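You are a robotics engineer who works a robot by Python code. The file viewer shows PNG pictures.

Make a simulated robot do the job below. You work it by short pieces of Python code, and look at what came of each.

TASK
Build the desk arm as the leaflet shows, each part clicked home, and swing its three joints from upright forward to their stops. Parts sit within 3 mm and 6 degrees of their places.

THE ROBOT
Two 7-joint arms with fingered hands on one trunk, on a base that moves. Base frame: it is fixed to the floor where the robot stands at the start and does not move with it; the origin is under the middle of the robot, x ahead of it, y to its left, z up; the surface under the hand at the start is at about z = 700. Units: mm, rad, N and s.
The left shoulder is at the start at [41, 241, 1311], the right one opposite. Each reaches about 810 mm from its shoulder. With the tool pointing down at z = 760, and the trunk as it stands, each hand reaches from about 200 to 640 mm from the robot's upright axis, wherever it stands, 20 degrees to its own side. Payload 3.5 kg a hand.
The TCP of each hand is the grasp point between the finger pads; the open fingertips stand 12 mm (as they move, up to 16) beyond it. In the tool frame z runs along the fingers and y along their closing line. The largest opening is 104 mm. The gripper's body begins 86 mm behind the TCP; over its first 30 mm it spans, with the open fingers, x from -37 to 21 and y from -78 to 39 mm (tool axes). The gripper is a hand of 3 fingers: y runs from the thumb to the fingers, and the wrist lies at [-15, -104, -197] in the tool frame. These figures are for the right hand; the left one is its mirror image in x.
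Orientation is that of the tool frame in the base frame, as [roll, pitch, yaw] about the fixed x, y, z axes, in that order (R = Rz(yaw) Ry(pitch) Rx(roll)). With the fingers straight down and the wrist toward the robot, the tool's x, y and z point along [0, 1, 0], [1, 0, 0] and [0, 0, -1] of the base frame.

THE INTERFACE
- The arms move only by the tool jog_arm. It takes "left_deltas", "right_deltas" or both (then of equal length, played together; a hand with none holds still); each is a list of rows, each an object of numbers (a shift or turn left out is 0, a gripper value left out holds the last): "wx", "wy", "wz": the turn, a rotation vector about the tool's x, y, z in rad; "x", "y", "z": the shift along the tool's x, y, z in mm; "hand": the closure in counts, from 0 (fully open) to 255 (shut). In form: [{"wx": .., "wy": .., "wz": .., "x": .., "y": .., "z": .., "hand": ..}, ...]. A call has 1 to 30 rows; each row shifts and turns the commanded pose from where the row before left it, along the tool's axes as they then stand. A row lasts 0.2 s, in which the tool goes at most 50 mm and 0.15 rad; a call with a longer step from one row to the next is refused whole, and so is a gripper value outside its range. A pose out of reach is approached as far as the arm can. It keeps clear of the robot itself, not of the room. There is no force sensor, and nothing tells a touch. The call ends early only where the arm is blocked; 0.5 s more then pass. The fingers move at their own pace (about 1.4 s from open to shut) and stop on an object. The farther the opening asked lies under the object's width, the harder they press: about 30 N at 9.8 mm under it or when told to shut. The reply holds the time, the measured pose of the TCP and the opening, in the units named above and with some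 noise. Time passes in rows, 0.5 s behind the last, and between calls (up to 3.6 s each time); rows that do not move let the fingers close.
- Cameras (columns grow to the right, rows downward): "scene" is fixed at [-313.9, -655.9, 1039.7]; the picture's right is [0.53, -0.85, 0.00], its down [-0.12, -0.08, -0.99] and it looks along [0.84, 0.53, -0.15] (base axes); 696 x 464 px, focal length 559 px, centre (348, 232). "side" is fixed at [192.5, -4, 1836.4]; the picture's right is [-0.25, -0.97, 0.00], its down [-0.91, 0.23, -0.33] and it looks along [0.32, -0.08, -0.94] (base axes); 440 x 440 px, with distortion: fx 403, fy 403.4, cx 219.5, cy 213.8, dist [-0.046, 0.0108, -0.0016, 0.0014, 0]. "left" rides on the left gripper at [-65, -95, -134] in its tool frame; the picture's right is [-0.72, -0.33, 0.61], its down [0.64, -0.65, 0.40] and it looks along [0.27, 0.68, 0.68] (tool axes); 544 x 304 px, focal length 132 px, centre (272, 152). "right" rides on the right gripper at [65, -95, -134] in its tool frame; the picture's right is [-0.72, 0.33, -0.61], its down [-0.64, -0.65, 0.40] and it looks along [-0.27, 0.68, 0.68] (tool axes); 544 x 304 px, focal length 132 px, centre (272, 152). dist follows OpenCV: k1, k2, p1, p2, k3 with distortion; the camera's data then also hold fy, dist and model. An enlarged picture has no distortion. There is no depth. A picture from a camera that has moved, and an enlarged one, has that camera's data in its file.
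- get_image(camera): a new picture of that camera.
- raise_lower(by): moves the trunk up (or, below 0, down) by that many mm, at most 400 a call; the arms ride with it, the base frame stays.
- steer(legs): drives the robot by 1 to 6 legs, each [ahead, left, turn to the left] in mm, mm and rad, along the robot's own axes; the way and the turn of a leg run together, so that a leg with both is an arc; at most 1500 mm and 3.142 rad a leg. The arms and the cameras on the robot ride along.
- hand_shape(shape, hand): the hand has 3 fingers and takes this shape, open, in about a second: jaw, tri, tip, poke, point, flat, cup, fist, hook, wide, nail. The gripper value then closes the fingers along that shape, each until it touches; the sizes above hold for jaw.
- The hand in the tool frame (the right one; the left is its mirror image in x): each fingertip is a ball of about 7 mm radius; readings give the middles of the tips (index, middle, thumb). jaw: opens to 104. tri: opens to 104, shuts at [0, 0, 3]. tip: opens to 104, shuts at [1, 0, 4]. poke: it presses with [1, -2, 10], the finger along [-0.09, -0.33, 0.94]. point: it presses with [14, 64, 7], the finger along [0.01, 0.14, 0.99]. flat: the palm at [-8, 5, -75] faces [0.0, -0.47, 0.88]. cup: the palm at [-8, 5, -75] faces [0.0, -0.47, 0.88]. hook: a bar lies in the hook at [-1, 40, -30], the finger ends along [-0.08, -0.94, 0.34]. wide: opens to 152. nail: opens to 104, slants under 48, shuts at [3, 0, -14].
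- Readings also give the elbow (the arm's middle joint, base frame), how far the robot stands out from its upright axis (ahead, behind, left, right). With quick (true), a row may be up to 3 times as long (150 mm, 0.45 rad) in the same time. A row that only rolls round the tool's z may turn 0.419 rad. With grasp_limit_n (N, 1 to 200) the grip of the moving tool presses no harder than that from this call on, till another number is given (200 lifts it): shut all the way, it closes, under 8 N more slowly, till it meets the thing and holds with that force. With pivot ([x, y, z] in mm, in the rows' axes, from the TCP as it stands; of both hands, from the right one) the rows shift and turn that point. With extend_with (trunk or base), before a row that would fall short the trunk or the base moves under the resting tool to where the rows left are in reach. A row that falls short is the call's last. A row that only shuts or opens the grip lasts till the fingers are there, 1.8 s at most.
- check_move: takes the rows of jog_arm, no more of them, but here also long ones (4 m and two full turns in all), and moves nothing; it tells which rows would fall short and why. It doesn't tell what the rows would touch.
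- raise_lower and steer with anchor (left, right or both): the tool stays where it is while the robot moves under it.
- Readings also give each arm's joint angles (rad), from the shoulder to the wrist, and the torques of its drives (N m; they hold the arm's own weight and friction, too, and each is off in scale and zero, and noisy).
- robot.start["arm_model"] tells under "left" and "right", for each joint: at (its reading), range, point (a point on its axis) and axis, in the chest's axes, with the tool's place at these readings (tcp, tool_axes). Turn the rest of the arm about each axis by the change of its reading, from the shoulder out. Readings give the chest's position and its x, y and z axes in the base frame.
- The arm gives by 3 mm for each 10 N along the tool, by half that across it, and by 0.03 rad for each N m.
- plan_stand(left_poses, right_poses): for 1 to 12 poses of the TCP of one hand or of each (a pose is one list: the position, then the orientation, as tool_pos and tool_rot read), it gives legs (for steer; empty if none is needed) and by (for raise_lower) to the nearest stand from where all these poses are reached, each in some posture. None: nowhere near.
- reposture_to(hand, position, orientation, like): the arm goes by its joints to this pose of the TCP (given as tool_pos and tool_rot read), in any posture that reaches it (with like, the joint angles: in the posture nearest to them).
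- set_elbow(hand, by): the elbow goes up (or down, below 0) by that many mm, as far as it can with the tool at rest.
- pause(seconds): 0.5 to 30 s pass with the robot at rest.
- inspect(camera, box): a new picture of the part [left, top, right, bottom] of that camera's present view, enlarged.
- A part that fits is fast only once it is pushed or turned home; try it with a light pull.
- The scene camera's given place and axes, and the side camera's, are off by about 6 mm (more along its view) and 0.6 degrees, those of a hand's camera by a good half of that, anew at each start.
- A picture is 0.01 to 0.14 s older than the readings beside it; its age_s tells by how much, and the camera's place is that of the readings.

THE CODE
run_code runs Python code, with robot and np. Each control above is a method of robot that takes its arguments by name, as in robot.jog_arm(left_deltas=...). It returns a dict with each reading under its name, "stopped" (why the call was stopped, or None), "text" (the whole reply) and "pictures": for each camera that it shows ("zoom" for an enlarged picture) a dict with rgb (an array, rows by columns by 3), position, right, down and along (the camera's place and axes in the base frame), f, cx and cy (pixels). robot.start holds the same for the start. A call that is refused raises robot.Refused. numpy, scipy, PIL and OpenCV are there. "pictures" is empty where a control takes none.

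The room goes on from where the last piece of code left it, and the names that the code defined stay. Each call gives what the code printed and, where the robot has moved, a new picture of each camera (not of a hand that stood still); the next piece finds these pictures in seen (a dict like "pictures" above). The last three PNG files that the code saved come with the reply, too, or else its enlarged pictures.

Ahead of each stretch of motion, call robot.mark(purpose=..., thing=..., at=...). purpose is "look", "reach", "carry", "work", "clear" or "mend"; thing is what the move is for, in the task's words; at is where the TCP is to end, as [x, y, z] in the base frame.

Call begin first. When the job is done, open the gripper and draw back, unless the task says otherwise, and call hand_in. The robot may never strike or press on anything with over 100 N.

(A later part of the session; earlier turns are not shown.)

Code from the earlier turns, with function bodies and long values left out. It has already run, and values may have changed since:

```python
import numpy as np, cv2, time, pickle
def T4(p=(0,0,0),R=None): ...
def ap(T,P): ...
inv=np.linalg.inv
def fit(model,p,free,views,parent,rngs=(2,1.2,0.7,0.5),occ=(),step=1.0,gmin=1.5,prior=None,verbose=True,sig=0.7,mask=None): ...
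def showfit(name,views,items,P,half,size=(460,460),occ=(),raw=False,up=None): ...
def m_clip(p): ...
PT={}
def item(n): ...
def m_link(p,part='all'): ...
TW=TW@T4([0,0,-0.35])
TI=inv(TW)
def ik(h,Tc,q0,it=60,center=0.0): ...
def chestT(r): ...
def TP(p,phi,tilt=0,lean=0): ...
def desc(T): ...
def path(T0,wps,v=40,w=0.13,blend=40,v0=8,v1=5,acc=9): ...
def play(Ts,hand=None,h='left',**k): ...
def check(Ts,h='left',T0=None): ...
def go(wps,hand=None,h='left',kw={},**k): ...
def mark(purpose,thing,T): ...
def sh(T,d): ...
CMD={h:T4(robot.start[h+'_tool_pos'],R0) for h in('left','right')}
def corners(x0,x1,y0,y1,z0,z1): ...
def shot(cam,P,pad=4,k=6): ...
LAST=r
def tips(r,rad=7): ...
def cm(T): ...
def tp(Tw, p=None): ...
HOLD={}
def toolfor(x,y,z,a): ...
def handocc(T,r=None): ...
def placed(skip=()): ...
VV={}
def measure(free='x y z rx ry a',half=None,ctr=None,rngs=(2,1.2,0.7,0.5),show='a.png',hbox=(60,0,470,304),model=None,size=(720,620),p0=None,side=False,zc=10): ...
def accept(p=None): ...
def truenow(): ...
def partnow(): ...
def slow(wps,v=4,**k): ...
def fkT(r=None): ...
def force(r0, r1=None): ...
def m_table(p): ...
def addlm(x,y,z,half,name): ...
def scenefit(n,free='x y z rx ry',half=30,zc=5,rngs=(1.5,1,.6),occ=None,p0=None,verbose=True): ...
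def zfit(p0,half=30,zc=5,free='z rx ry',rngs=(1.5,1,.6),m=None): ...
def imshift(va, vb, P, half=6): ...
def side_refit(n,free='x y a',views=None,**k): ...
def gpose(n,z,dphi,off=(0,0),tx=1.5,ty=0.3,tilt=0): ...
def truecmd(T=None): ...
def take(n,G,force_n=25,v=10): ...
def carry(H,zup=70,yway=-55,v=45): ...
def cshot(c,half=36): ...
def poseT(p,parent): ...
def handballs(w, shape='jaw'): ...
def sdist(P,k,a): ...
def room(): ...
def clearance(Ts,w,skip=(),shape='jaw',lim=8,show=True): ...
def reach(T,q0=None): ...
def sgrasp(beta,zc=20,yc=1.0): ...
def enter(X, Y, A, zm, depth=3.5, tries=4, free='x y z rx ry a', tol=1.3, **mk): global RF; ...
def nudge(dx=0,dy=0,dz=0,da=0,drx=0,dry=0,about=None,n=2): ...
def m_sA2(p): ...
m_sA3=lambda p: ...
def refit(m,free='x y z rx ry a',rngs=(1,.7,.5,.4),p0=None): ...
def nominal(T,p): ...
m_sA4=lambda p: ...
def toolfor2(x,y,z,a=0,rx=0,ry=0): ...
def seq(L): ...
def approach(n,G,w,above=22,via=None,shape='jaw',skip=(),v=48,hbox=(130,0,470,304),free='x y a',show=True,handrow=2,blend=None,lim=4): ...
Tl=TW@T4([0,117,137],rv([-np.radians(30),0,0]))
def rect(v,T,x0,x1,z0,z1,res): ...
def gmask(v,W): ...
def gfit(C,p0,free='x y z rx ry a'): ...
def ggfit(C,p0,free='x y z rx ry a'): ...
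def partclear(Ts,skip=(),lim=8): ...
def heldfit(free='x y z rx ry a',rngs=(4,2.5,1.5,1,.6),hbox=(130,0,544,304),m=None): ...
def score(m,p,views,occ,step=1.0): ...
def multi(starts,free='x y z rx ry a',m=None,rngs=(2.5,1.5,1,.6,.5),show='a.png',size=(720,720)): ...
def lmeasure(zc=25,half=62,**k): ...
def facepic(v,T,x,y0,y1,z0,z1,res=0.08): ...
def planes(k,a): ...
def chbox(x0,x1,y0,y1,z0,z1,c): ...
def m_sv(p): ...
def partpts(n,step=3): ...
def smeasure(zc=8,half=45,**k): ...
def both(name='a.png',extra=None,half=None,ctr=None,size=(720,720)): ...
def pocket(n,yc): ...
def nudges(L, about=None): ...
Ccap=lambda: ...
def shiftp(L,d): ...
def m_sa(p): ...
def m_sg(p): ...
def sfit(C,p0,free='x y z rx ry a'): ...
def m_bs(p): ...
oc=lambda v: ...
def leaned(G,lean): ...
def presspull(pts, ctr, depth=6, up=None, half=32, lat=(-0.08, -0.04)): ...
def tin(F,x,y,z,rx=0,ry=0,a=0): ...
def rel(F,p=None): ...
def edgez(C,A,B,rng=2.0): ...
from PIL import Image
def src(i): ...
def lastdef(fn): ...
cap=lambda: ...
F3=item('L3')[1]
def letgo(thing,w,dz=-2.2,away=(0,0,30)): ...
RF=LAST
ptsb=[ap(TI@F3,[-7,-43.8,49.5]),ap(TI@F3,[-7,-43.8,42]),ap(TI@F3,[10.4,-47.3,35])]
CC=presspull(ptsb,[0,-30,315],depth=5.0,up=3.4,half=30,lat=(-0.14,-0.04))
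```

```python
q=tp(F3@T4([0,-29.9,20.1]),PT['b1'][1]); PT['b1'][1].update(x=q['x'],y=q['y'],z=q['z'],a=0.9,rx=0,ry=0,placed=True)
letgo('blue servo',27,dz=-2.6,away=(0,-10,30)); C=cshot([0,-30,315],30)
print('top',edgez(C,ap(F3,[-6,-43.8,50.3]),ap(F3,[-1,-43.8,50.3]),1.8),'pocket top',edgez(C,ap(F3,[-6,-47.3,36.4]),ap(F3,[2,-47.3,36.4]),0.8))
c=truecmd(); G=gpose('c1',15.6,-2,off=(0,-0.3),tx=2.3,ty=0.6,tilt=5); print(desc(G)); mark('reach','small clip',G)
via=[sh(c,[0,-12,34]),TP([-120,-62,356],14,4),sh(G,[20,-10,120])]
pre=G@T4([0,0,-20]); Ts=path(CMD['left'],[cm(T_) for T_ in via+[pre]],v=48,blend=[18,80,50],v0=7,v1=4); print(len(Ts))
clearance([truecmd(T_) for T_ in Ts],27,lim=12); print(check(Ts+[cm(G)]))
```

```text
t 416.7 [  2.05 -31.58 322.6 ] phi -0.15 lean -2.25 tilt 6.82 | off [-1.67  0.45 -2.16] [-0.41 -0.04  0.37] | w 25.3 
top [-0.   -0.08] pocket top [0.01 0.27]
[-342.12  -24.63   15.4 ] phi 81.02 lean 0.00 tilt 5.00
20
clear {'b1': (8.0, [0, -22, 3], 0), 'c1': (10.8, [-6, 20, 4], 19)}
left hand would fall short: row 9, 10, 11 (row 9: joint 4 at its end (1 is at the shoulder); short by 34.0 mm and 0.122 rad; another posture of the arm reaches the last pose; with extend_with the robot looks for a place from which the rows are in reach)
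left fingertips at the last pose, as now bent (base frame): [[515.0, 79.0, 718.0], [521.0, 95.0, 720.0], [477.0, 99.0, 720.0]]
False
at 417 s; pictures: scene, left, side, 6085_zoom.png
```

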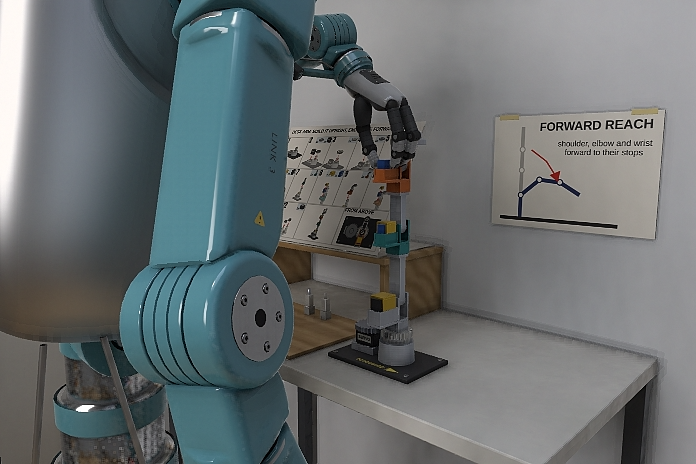

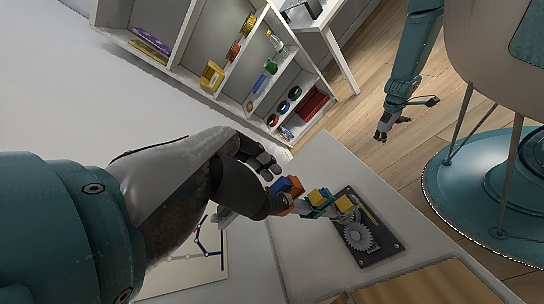

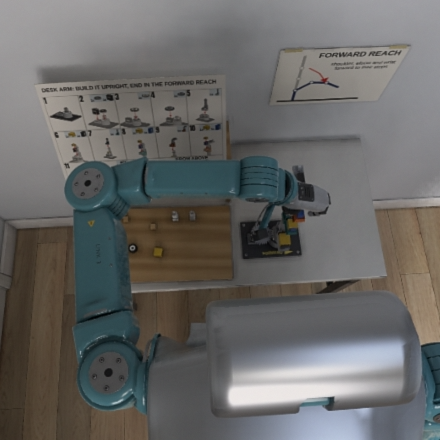

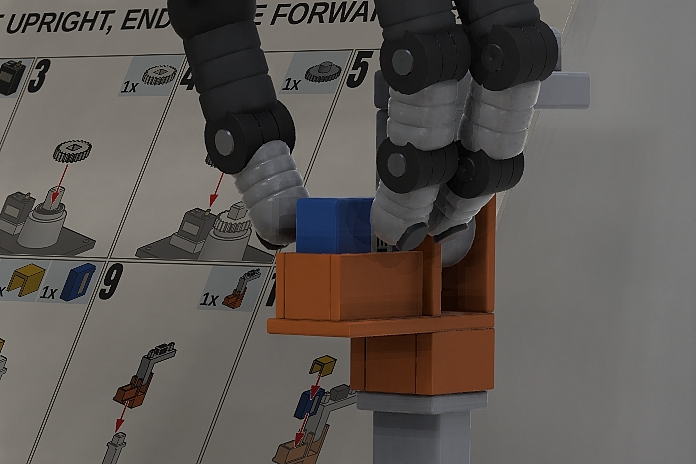

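```python
for via,bl in (([sh(c,[0,-12,34]),TP([-95,-50,352],0,4),TP([-235,0,190],32,4),sh(G,[10,0,75])],[18,45,80,30]),([sh(c,[0,-12,34]),TP([-95,-45,352],0,4),TP([-200,15,200],25,2),sh(G,[10,8,70])],[18,45,80,30])):
    Ts=path(CMD['left'],[cm(T_) for T_ in via+[pre]],v=48,blend=bl,v0=7,v1=4); print(len(Ts))
    clearance([truecmd(T_) for T_ in Ts],27,lim=25); ok=check(Ts+[cm(G)]); print(ok)
    q=LAST['left_joint angles']; Q=[]
    for T_ in Ts:
        q,e,m=ik('left',inv(chestT(LAST))@T_,q,it=40,center=0.0); Q.append(q[3])
    print(np.round(Q,2))
    if ok: break
print([j['range'] for j in robot.start['arm_model']['left']['joints']] if 'joints' in robot.start['arm_model']['left'] else robot.start['arm_model']['left'])
```

```text
21
clear {'board': (21.8, [-6, 24, 10], 20), 'b1': (7.7, [0, -22, 3], 0), 'c1': (10.8, [-6, 20, 4], 20), 'L3': (12.5, [11, 20, 4], 0)}
True
[1.96 1.98 2.04 2.12 2.18 2.26 2.3  2.31 2.31 2.32 2.33 2.34 2.35 2.35 2.34 2.33 2.32 2.26 2.2  2.16 2.14]
{'at': [0.32742, 0.39305, -0.11921, 2.32722, 0.33022, -1.8682, 0.36652], 'range': [[-1.15192, 2.96706], [-0.40143, 2.56563], [-2.56563, 2.56563], [0.03491, 2.51327], [-2.86234, 2.86234], [-2.00713, 2.00713], [-3.00197, 3.00197]], 'point': [[20.0, 173.5, 0.0], [20.0, 240.5, 0.0], [46.9, 275.2, -79.1], [137.1, 352.9, -255.9], [205.8, 328.2, -197.3], [298.6, 263.3, -45.6], [334.2, 263.3, -87.5]], 'axis': [[0.0, -1.0, 0.0], [0.9469, 0.0, 0.3217], [-0.2971, -0.383, 0.8746], [0.0098, -0.9172, -0.3983], [-0.4905, 0.3427, -0.8012], [-0.2732, -0.9335, -0.2321], [-0.6475, 0.0001, 0.7621]], 'slides': [False, False, False, False, False, False, False], 'tcp': [414.4, 248.2, -236.4], 'tool_axes': [[0.0001, 1.0, 0.0], [0.9983, -0.0001, 0.0585], [0.0585, 0.0, -0.9983]]}
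at 417 s; pictures: scene, side
```

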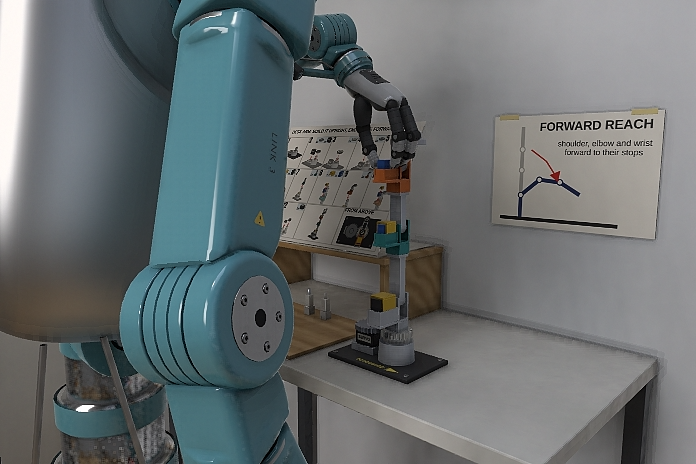

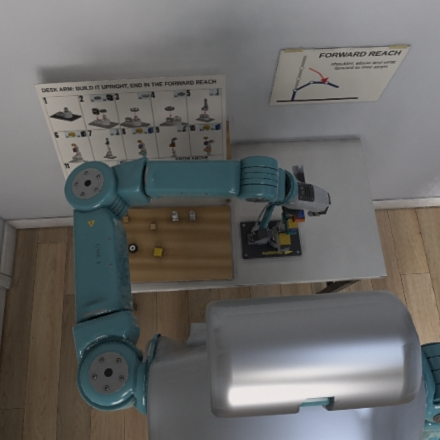

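```python
vv=approach('c1',G,34,above=20,via=via,skip=[],handrow=6,blend=bl,free='x y a',show=False,hbox=(130,0,544,304),lim=8); vc1=vv
showfit('a.png',[vv],[item('c1'),(tips(LAST),vv.true)],ap(item('c1')[1],[0,0,18]),40,(700,700))
Cs=cshot([0,-15,320],50); qb=fit(m_sv,PT['b1'][1],'x z ry',[Cs],TW,occ=[item('L3')],rngs=(1.6,.6,.4)); rel(F3,qb); q=fit(m_link,PT['L3'][1],'x z ry',[Cs],TW,occ=[item('b1')],rngs=(1,.6,.4))
showfit('b.png',[Cs],[item('L3'),item('b1')],ap(TW,[0,-15,320]),45,(700,700))
Sv=shot('side',corners(-560,-140,117,270,137,400),2,k=6)
Image.fromarray(rect(Sv,Tl,-562,-140,0,95,0.25)).save('c.png')
```

```text
clear {}
t 421.4 [-340.57  -24.9    33.4 ] phi 81.14 lean -0.02 tilt 5.10 | off [-2.37 -1.5  -1.57] [-0.17  0.23  0.24] | w 31.1 
loc: 6 pts 0.20, 768 edges 0.34; sd [0.09 0.09 0.04] ex [ 0.19 -1.01  1.38] [ 0.03 -0.1   0.05]
true - reading [-0.66 -1.38  1.12] [-0.05  0.01  0.08]
true [-341.23  -26.29   34.52] phi 81.22 lean 0.02 tilt 5.10 bias [-3.03 -2.88 -0.45] [-0.22  0.23  0.32]
c1 {'x': -344.9, 'y': -24.54, 'a': 83.39} [('left', 326, 0.11)]
{'x': 0.58, 'z': 293.77, 'ry': -0.48} [('scene', 199, 0.12)]
  rel x 0.21 y -29.90 z 20.07 rx -0.01 ry -0.48 a 0.00
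{'x': 0.01, 'z': 273.86, 'ry': 0.12} [('scene', 1337, 0.13)]
at 421 s; pictures: scene, left, side, a.png, b.png, c.png
```

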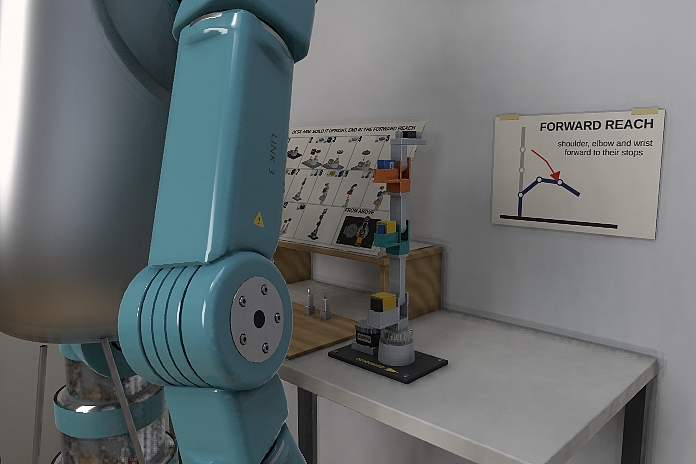

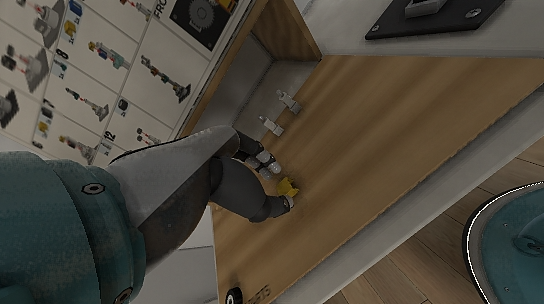

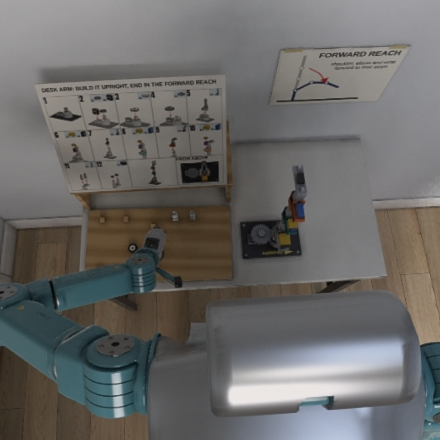

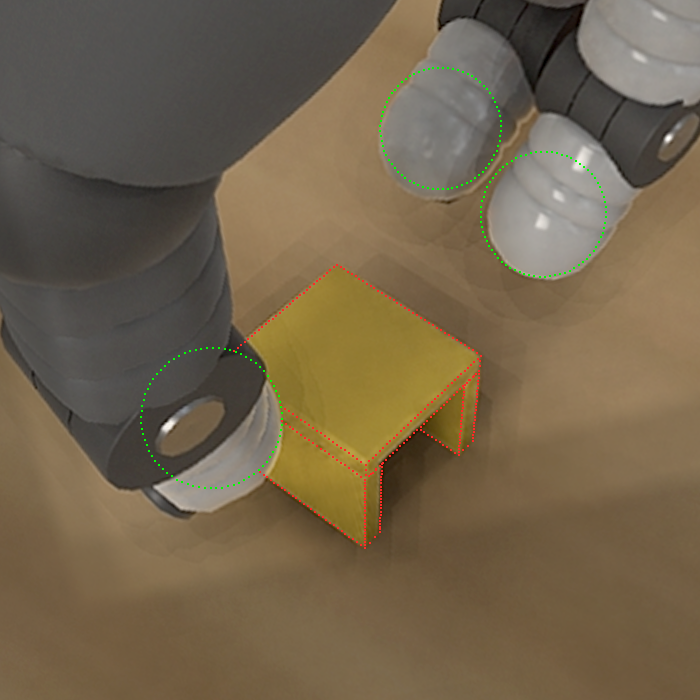

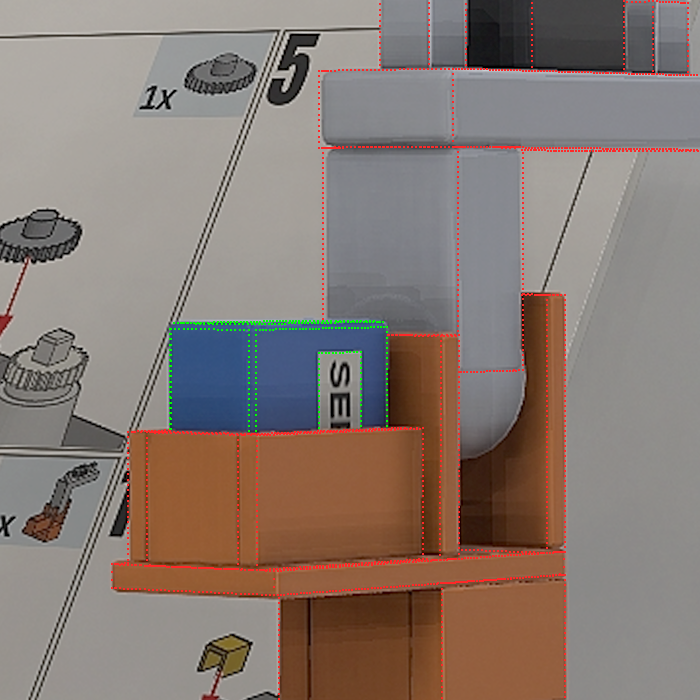

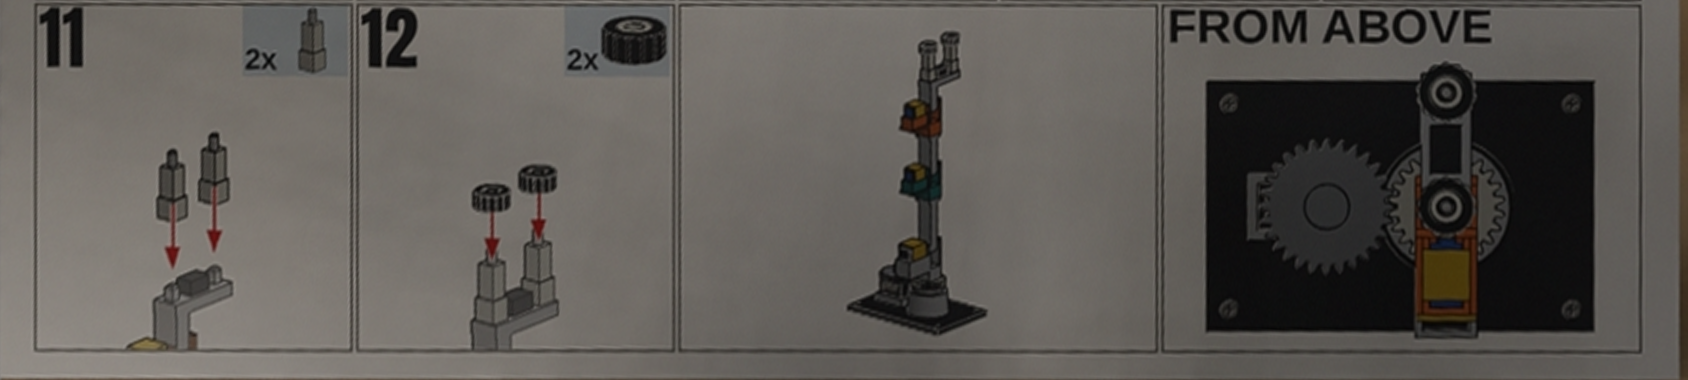

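```python
G=gpose('c1',15.4,-2,off=(0,-0.2),tx=2.3,ty=0.6,tilt=5)
r=take('c1',G,force_n=10)
mark('carry','small clip',tin(F3,0,-29.8,37))
go([sh(CMD['left'],[2,0,18])],v=12,v0=4,v1=7,acc=4)
v,T,p=heldfit(rngs=(2.5,1.5,1,.6,.4))
VV['p']=tp(T@HOLD['T'],PT['c1'][1]); VV.update(c=ap(TI,ap(T@HOLD['T'],[0,0,10])),half=30,m=m_clip)
p=multi([dict(a=da,ry=ry) for da in(-3,0,3,6) for ry in(0,-3)],size=(700,700)); print(ap(inv(poseT(p,TW))@T,np.array(LAST['left_fingertips'])))
```

```text
t 422.4 [-339.87  -23.24   15.1 ] phi 81.14 lean -0.02 tilt 5.10 | off [-0.54 -1.81 -0.55] [-0.18  0.33  0.07] | w 31.1 
t 423.5 [-339.89  -23.14   15.4 ] phi 81.14 lean -0.02 tilt 5.10 | off [-0.56 -1.71 -0.25] [-0.18  0.33  0.07] | w 16.3 
[[-6.0, 14.5, 3.9], [11.7, 15.4, 3.5], [-0.1, -17.5, 2.8]]
in tool [ 1.16 -0.61 15.36]
t 424.6 [-338.82  -22.84   34.3 ] phi 81.14 lean -0.02 tilt 5.10 | off [-1.5  -1.41  0.65] [-0.18  0.33  0.07] | w 16.7 
loc: 7 pts 0.17, 731 edges 0.38; sd [0.09 0.08 0.04] ex [ 0.93 -1.64  1.7 ] [-0.14  0.01  0.11]
true - reading [-0.03 -1.94 -0.15] [-0.03 -0.01  0.05]
{'x': -343.01, 'y': -24.33, 'z': 19.45, 'rx': 2.22, 'ry': 5.52, 'a': 81.18} [('left', 109, 0.1)]
 expected x -341.43 y -25.00 z 18.95 rx 0.00 ry 0.08 a 83.19
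0.60 x -343.19 y -24.08 z 19.17 rx 2.19 ry 5.67 a 81.19
0.59 x -343.15 y -24.13 z 19.24 rx 2.20 ry 5.65 a 81.20
0.59 x -343.14 y -24.17 z 19.28 rx 2.18 ry 5.66 a 81.20
0.59 x -342.97 y -24.44 z 19.63 rx 2.06 ry 5.63 a 81.36
0.58 x -343.11 y -24.18 z 19.30 rx 2.14 ry 5.64 a 81.16
0.58 x -342.89 y -24.50 z 19.73 rx 2.01 ry 5.58 a 81.24
0.59 x -343.06 y -24.27 z 19.41 rx 2.11 ry 5.61 a 81.21
0.59 x -343.06 y -24.28 z 19.41 rx 2.09 ry 5.61 a 81.27
[[ 14.72  -8.89  11.2 ]
 [ 15.64   8.81  11.32]
 [-15.04  -2.74  13.09]]
at 425 s; pictures: scene, left, side, a.png
```

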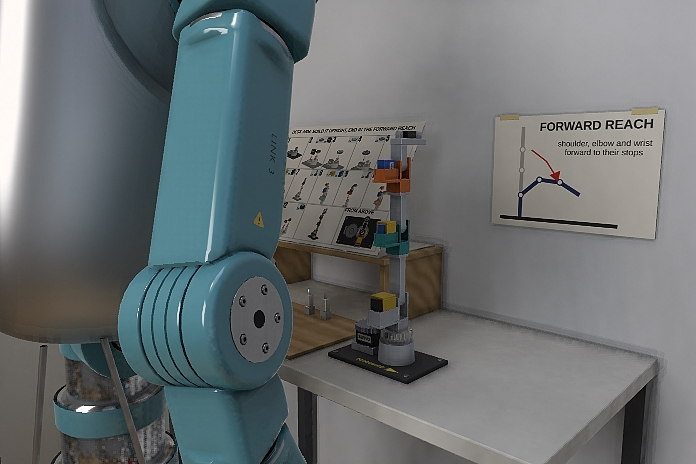

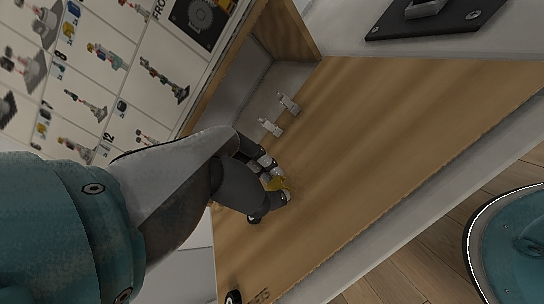

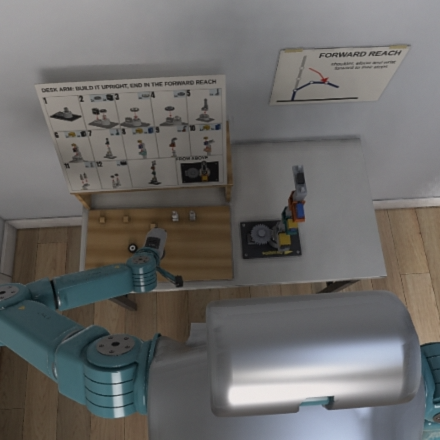

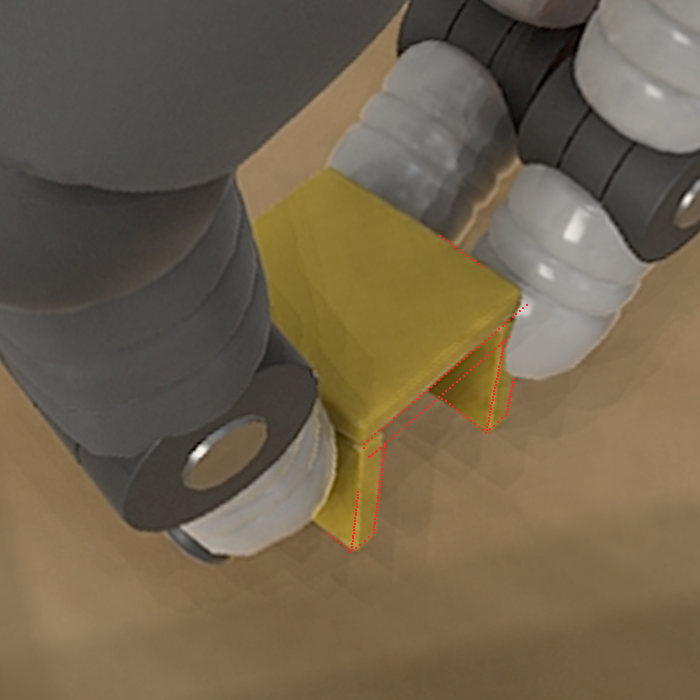

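```python
VV['p']=tp(T@HOLD['T'],PT['c1'][1])
p=multi([dict(a=da,ry=ry,rx=rx,x=dx) for da in(-2,) for ry in(-3,-6) for rx in(0,3) for dx in(0,-1)],rngs=(1.2,.8,.5,.4),show='b.png'); print(ap(inv(poseT(p,TW))@T,np.array(LAST['left_fingertips'])))
```

```text
0.68 x -342.57 y -24.97 z 19.45 rx -0.29 ry 0.57 a 82.65
0.68 x -342.60 y -24.92 z 19.37 rx -0.31 ry 0.55 a 82.66
0.68 x -342.61 y -24.91 z 19.36 rx -0.31 ry 0.55 a 82.65
0.68 x -342.61 y -24.91 z 19.37 rx -0.30 ry 0.57 a 82.65
0.68 x -342.59 y -24.96 z 19.43 rx -0.36 ry 0.60 a 82.67
0.47 x -342.29 y -25.25 z 19.48 rx -1.31 ry -2.01 a 83.01
0.68 x -342.59 y -24.94 z 19.40 rx -0.29 ry 0.54 a 82.64
0.37 x -341.72 y -25.74 z 19.67 rx -1.65 ry -6.50 a 82.80
[[ 14.88  -9.61  10.56]
 [ 16.22   7.97  12.38]
 [-14.76  -2.88  12.14]]
at 425 s; pictures: b.png
```

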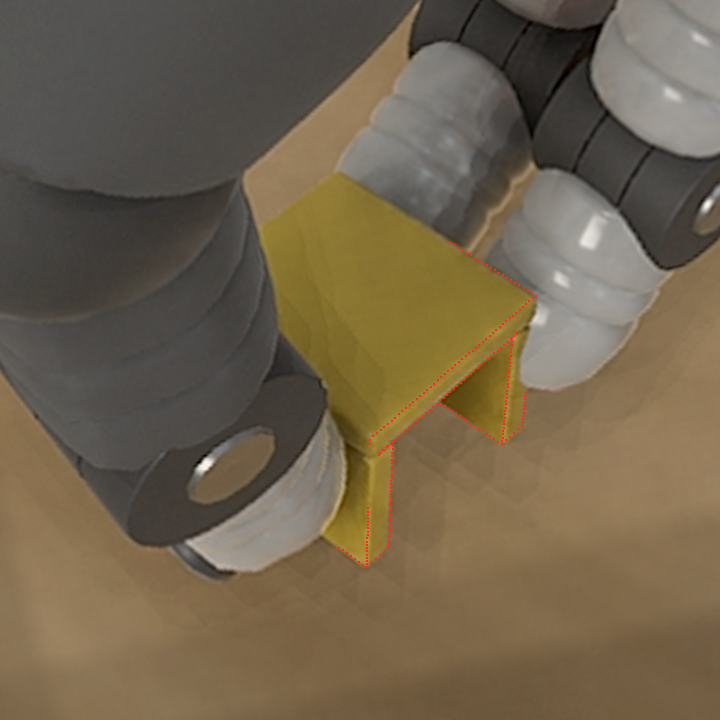

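```python
accept(); q=VV['p']; H=tin(F3,0,-32.3,56.5); print(desc(H))
W=[toolfor(q['x']+10,q['y']+3,70,q['a']-3),toolfor(-235,0,175,34),tin(F3,-75,-50,70,0,0,2),tin(F3,-3,-37,69),H]
Ts=path(CMD['left'],[cm(T_) for T_ in W],blend=[30,80,40,8],v=46,v0=7,v1=3,acc=7); print(len(Ts))
TT=[truecmd(T_) for T_ in Ts]; cl=clearance(TT,16,skip=['c1'],lim=14); c2_=partclear(TT[1:],lim=14)
clearance([tin(F3,0,-29.8,z) for z in range(36,56,3)],16,skip=['c1'],lim=8)
assert all(x[0]>2.5 for x in list(cl.values())+list(c2_.values())) and check(Ts)
play(Ts)
p=smeasure(zc=3,half=34); rel(F3); both(extra=['b1'])
```

```text
moved in hand [-0.05  1.18  0.4 ] [ 0.43  0.37 -0.54]
true [-338.86  -24.79   34.15] phi 81.19 lean 0.01 tilt 5.08 bias [-1.53 -3.35  0.5 ] [-0.22  0.31  0.12]
[  0.97 -35.76 345.03] phi -0.56 lean -0.38 tilt 4.58
21
clear {'b1': (12.3, [0, -16, 3], 20), 'L3': (11.4, [11, 15, 4], 20)}
part clear {'b1': (6.9, 19), 'L3': (11.3, 19)}
clear {'b1': (0.6, [0, -16, 3], 0), 'L3': (2.6, [11, 15, 4], 0)}
t 429.3 [  1.46 -31.69 342.2 ] phi -0.56 lean -0.60 tilt 4.76 | off [-1.04  0.72 -2.33] [-0.05  0.09  0.13] | w 16.7 
loc: 12 pts 0.21, 2226 edges 0.26; sd [0.08 0.06 0.12] ex [ 0.91 -5.15  3.84] [0.01 0.06 0.06]
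true - reading [-1.76 -0.78  1.08] [ 0.03  0.09 -0.03]
{'x': -0.81, 'y': -28.72, 'z': 328.53, 'rx': -0.02, 'ry': 1.2, 'a': 0.59} [('left', 96, 0.07), ('scene', 131, 0.12)]
x -0.81 y -28.72 z 328.53 rx -0.02 ry 1.20 a 0.59 | expected x -0.82 y -28.85 z 328.46 rx 0.19 ry -0.14 a 0.87 | score 0.74
  rel x -1.16 y -28.81 z 54.83 rx -0.00 ry 1.20 a -0.31
at 429 s; pictures: scene, left, side, a.png
```

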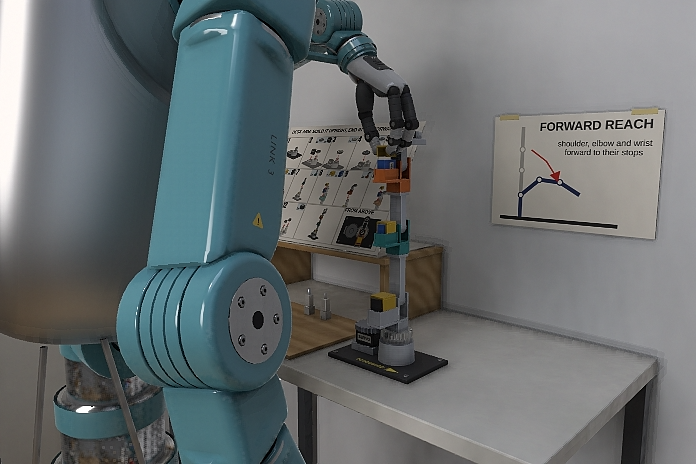

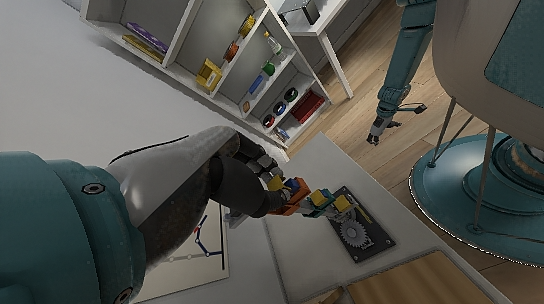

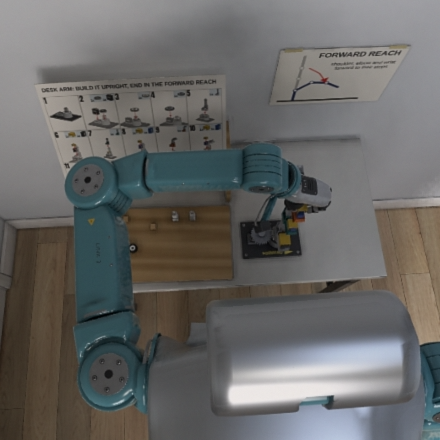

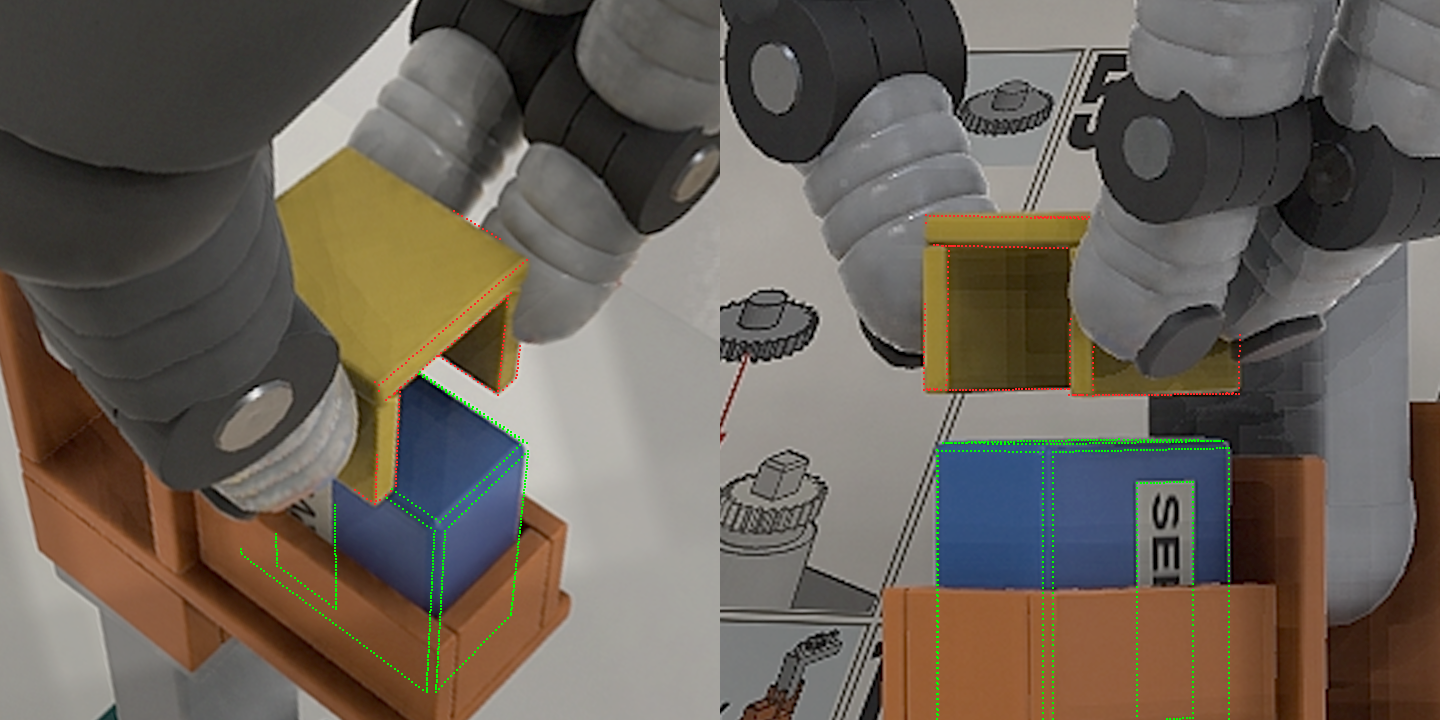

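```python
accept(); RF=LAST; Y=-29.8
slow([tin(F3,0.5,Y,52.6,0,2.5),tin(F3,0.6,Y,51.0,0,3.5)],v=3,blend=1); print('F',force(RF))
p=smeasure(zc=3,half=34); q=rel(F3); both(extra=['b1'])
```

```text
moved in hand [0.01 0.13 0.06] [-0.2   1.34 -0.29]
true [ -0.3  -32.47 343.28] phi -0.59 lean -0.52 tilt 4.78 bias [-2.8  -0.06 -1.25] [-0.02  0.17  0.1 ]
t 430.1 [  3.01 -32.32 339.3 ] phi -0.32 lean 1.69 tilt 4.59 | off [-1.88  1.05 -1.37] [-0.18  0.08  0.06] | w 14.4 
F [ 0.96  1.11 -0.92]
loc: 10 pts 0.23, 2138 edges 0.25; sd [0.09 0.07 0.14] ex [ 1.46 -5.26  2.84] [-0.16  0.02  0.09]
true - reading [-0.01 -2.34  0.95] [-0.08  0.05  0.09]
{'x': 2.07, 'y': -30.71, 'z': 325.25, 'rx': -1.22, 'ry': 2.7, 'a': -0.69} [('left', 115, 0.11), ('scene', 147, 0.13)]
x 2.07 y -30.71 z 325.25 rx -1.22 ry 2.70 a -0.69 | expected x 1.88 y -30.98 z 325.52 rx -0.29 ry 3.46 a 0.95 | score 0.78
  rel x 1.69 y -30.84 z 51.55 rx -1.18 ry 2.72 a -1.59
at 430 s; pictures: scene, left, side, a.png
```

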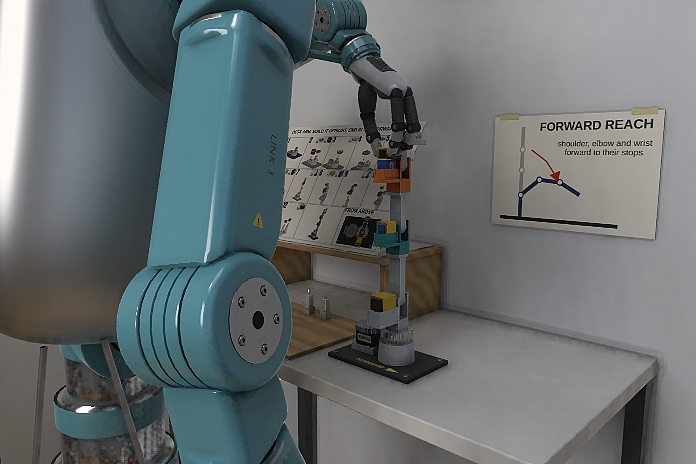

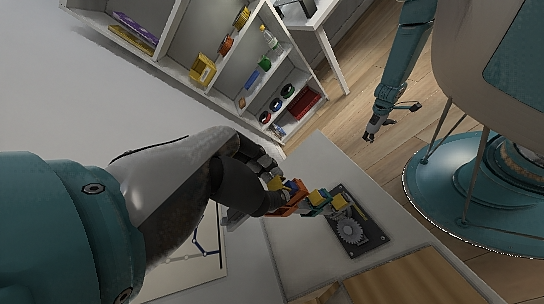

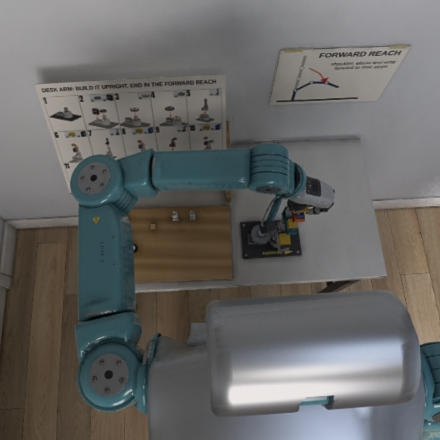

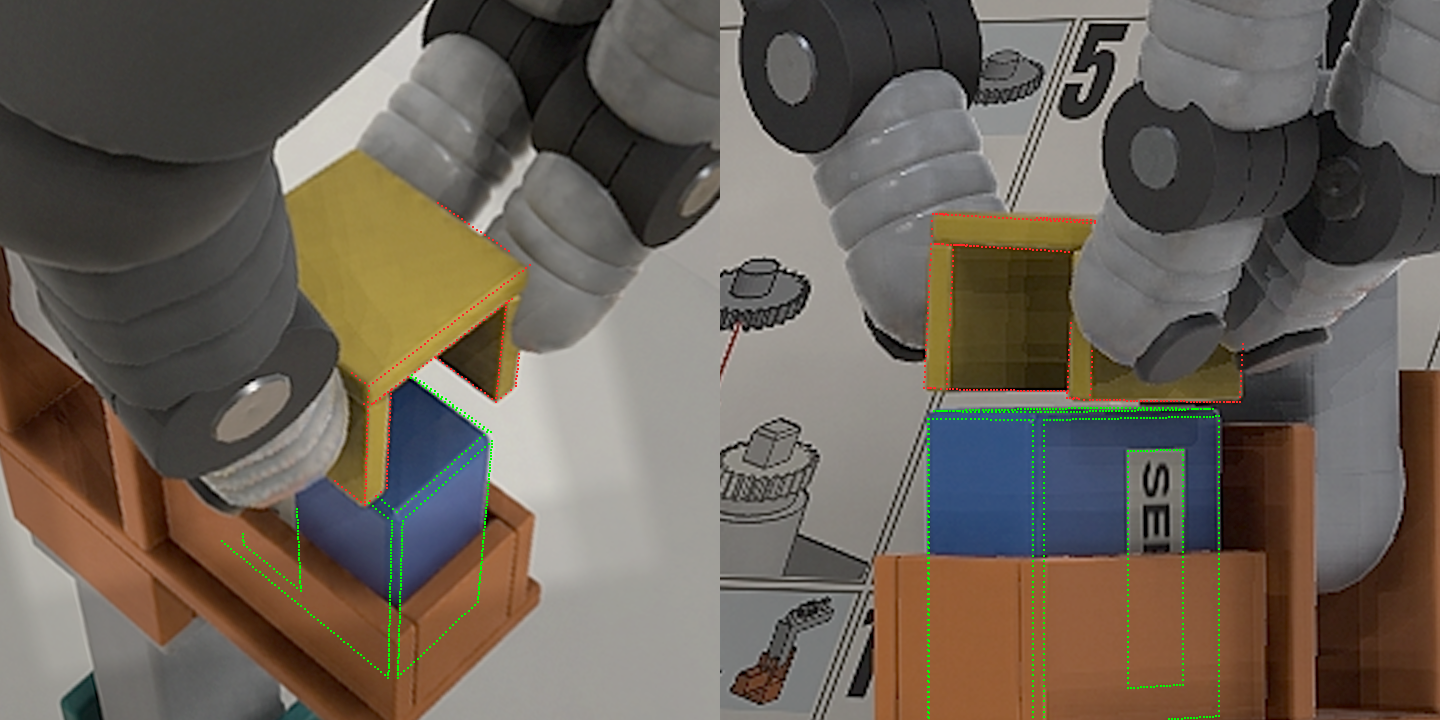

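```python
accept(); RF=LAST
seq([tin(F3,0.8,-30.0,50.4,0,3.8),tin(F3,-0.4,-29.8,50.0,0,3.8),tin(F3,-0.8,-29.8,48.6,0,2.6),tin(F3,-0.6,-29.8,46.5,0,1),tin(F3,-0.4,-29.8,44)]); print('F',force(RF))
p=smeasure(zc=8,half=34); q=rel(F3); both(extra=['b1'])
```

```text
moved in hand [ 0.21  0.27 -0.26] [-0.94 -0.76 -1.67]
true [  3.   -34.66 340.25] phi -0.23 lean 1.74 tilt 4.51 bias [-1.89 -1.3  -0.42] [-0.25  0.14  0.15]
t 431.5 [  2.74 -33.08 335.7 ] phi 1.21 lean -1.06 tilt 6.02 | off [ 0.55 -0.41  2.63] [0.02 0.04 0.  ] | w 14.8 
F [ 0.21 -0.23 -8.38]
loc: 12 pts 0.23, 2202 edges 0.24; sd [0.08 0.06 0.12] ex [ 1.03 -4.21  2.74] [-0.01 -0.03  0.08]
true - reading [-0.86 -0.8   1.  ] [-0.04 -0.03  0.19]
{'x': 0.81, 'y': -29.63, 'z': 323.26, 'rx': -1.39, 'ry': 5.72, 'a': 0.15} [('left', 122, 0.08), ('scene', 143, 0.09)]
x 0.81 y -29.63 z 323.26 rx -1.39 ry 5.72 a 0.15 | expected x 1.57 y -29.55 z 321.77 rx 0.24 ry -0.13 a 0.93 | score 0.80
  rel x 0.44 y -29.74 z 49.56 rx -1.30 ry 5.74 a -0.75
at 431 s; pictures: scene, left, side, a.png
```

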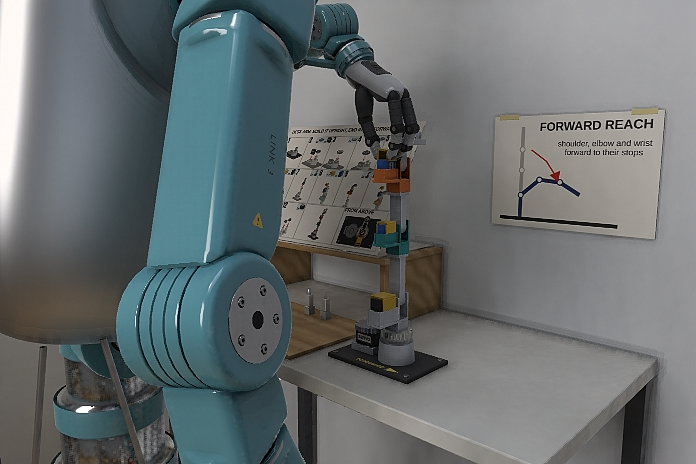

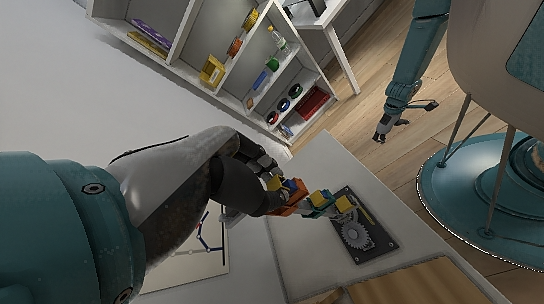

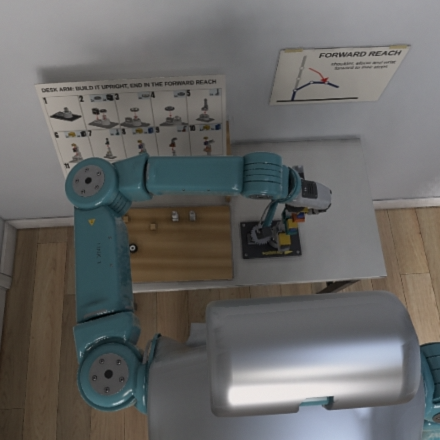

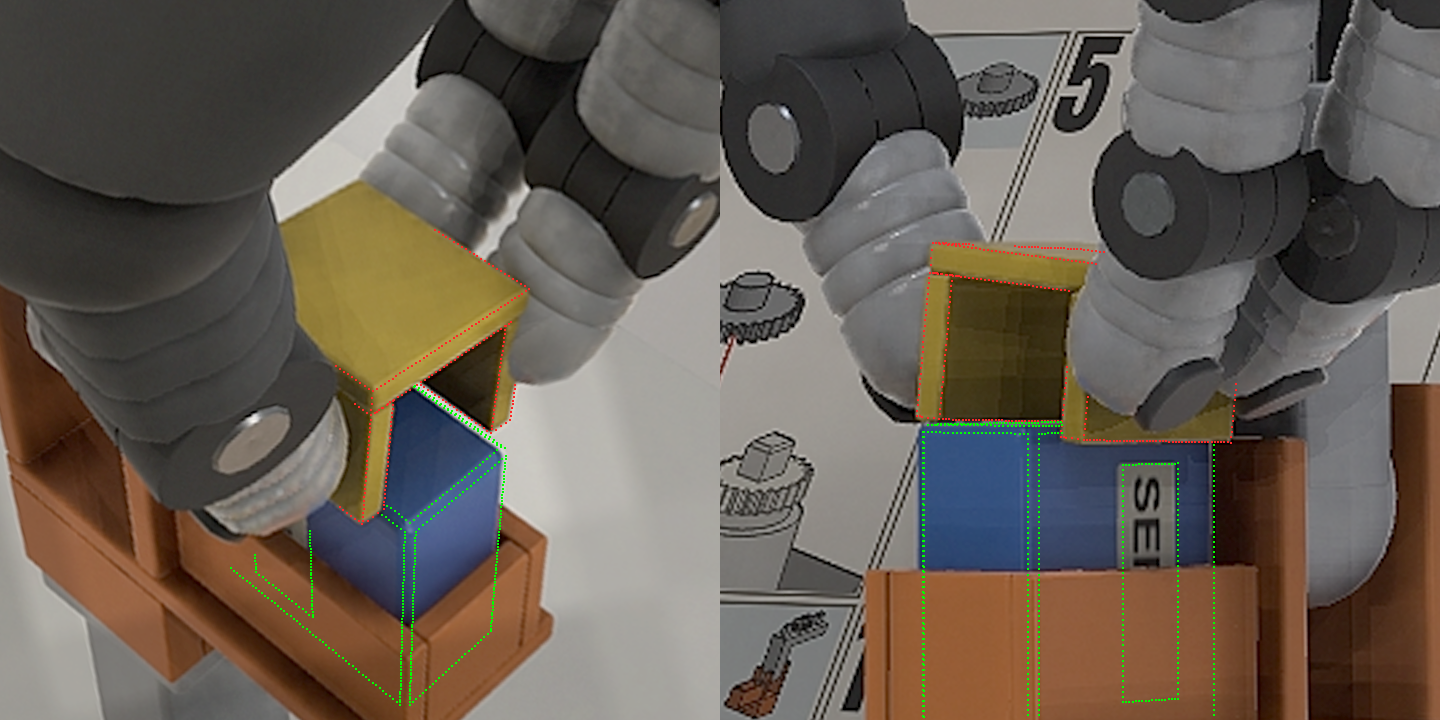

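```python
mark('mend','small clip',tin(F3,0,Y,37))
nudges([(-0.3,0,4.4),(-1.4,0,4.8,0,-0.8),(-2.2,0,4.3,0,-1.5)]); print('F',force(RF))
VV['p0']=dict(VV['p']); p=smeasure(zc=8,half=34,p0=dict(ry=4)); q=rel(F3); both(extra=['b1'])
qb=fit(m_sv,PT['b1'][1],'x y',VV['vs'],TW,occ=[handocc(VV['T']),item('L3'),(m_clip(p),poseT(p,TW))],rngs=(1,.6,.4)); rel(F3,qb)
```

```text
t 432.4 [  0.16 -32.86 336.1 ] phi 1.20 lean -2.37 tilt 5.68 | off [ 0.4  -0.18 -1.25] [-0.29  0.22 -0.02] | w 15.6 
F [-4.2  -1.14  0.67]
loc: 12 pts 0.32, 2135 edges 0.26; sd [0.08 0.07 0.15] ex [ 0.78 -5.55  3.73] [-0.16  0.06  0.16]
true - reading [-0.46 -0.42  0.86] [0.06 0.19 0.13]
{'x': -0.42, 'y': -29.24, 'z': 322.8, 'rx': -1.36, 'ry': 2.43, 'a': 0.04} [('left', 93, 0.1), ('scene', 130, 0.1)]
x -0.42 y -29.24 z 322.80 rx -1.36 ry 2.43 a 0.04 | expected x -0.32 y -29.00 z 322.01 rx 0.03 ry -1.23 a 0.87 | score 0.83
  rel x -0.78 y -29.34 z 49.10 rx -1.32 ry 2.45 a -0.86
{'x': -0.09, 'y': -29.71} [('left', 93, 0.16), ('scene', 127, 0.14)]
  rel x -0.46 y -29.81 z 20.10 rx 0.00 ry 0.00 a 0.00
at 432 s; pictures: scene, side, a.png
```

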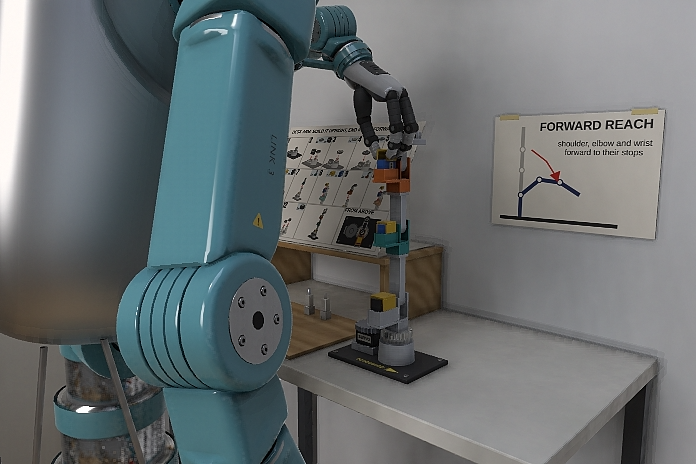

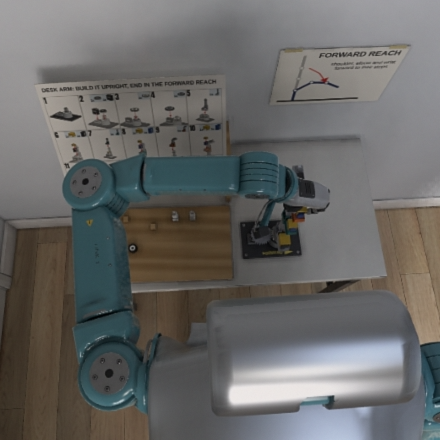

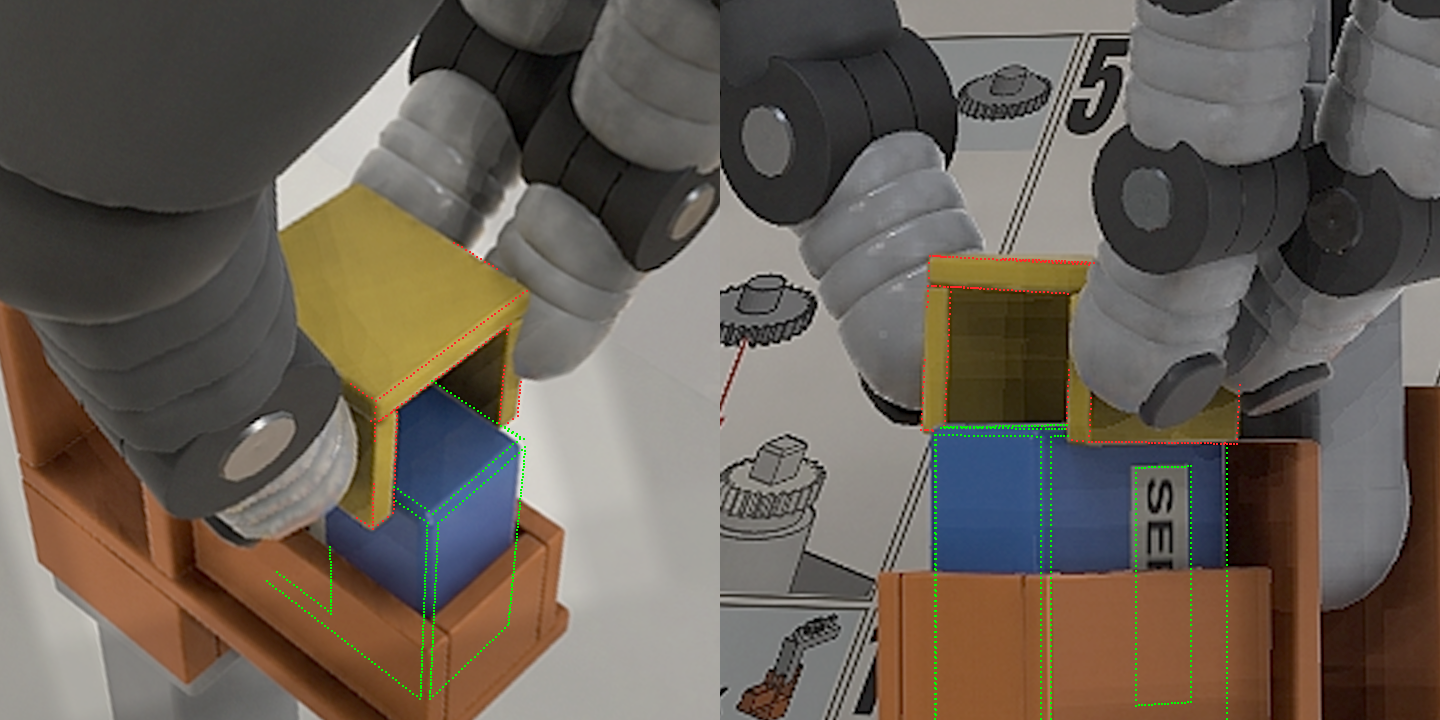

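```python
accept(); mark('work','small clip',tin(F3,0,Y,37))
seq([tin(F3,-0.6,-29.5,47.3,-0.5,1.5,-0.4),tin(F3,-0.4,-29.7,44.8,0,0.5),tin(F3,-0.3,Y,42)]); print('F',force(RF))
p=smeasure(zc=8,half=34,show=None); q=rel(F3)
if q['z']<44:
    accept(); RF=LAST; slow([tin(F3,-0.2,Y,36.6)],v=3); print('F',force(RF)); p=smeasure(zc=10,half=34); q=rel(F3)
both(extra=['b1'])
```

```text
moved in hand [-0.08 -0.24  0.79] [-1.35  3.67 -0.81]
true [ -0.31 -33.28 336.96] phi 1.33 lean -2.19 tilt 5.74 bias [-0.06 -0.6  -0.39] [-0.23  0.4   0.11]
t 433.5 [  0.19 -33.05 330.1 ] phi 2.02 lean -5.03 tilt 7.07 | off [ 0.49  0.42 -0.05] [-0.18  0.01  0.02] | w 15.6 
F [-4.88 -1.21 -0.78]
loc: 13 pts 0.35, 2150 edges 0.28; sd [0.08 0.07 0.18] ex [-0.38 -4.12  2.98] [0.01 0.08 0.18]
true - reading [-1.08 -1.03  1.07] [ 0.2   0.21 -0.12]
{'x': -0.19, 'y': -29.47, 'z': 317.12, 'rx': 0.76, 'ry': -0.7, 'a': -0.67} [('left', 77, 0.13), ('scene', 111, 0.11)]
x -0.19 y -29.47 z 317.12 rx 0.76 ry -0.70 a -0.67 | expected x -0.40 y -29.65 z 317.13 rx 0.25 ry -0.18 a 0.69 | score 0.78
  rel x -0.56 y -29.57 z 43.42 rx 0.75 ry -0.71 a -1.57
moved in hand [ 0.21  0.17 -0.02] [ 0.51 -0.52 -1.36]
true [ -0.88 -34.08 331.17] phi 1.88 lean -4.83 tilt 7.28 bias [-0.59 -0.61  1.02] [ 0.02  0.22 -0.1 ]
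t 434.3 [  0.83 -32.63 323.1 ] phi 3.53 lean -4.36 tilt 6.43 | off [ 0.47  0.89 -0.3 ] [-0.07 -0.04 -0.09] | w 15.3 
F [ 3.69 -0.23 -1.78]
loc: 12 pts 0.22, 2088 edges 0.28; sd [0.08 0.06 0.1 ] ex [ 1.08 -5.05  3.1 ] [ 0.1  -0.02  0.04]
true - reading [-0.8  -0.96  1.69] [ 0.16 -0.01  0.02]
{'x': 0.0, 'y': -30.02, 'z': 310.87, 'rx': -0.88, 'ry': 0.26, 'a': 1.85} [('left', 88, 0.11), ('scene', 125, 0.1)]
x 0.00 y -30.02 z 310.87 rx -0.88 ry 0.26 a 1.85 | expected x 0.49 y -29.14 z 310.67 rx 0.07 ry -0.26 a 0.93 | score 0.83
  rel x -0.37 y -30.11 z 37.17 rx -0.88 ry 0.27 a 0.95
at 434 s; pictures: scene, left, side, a.png
```

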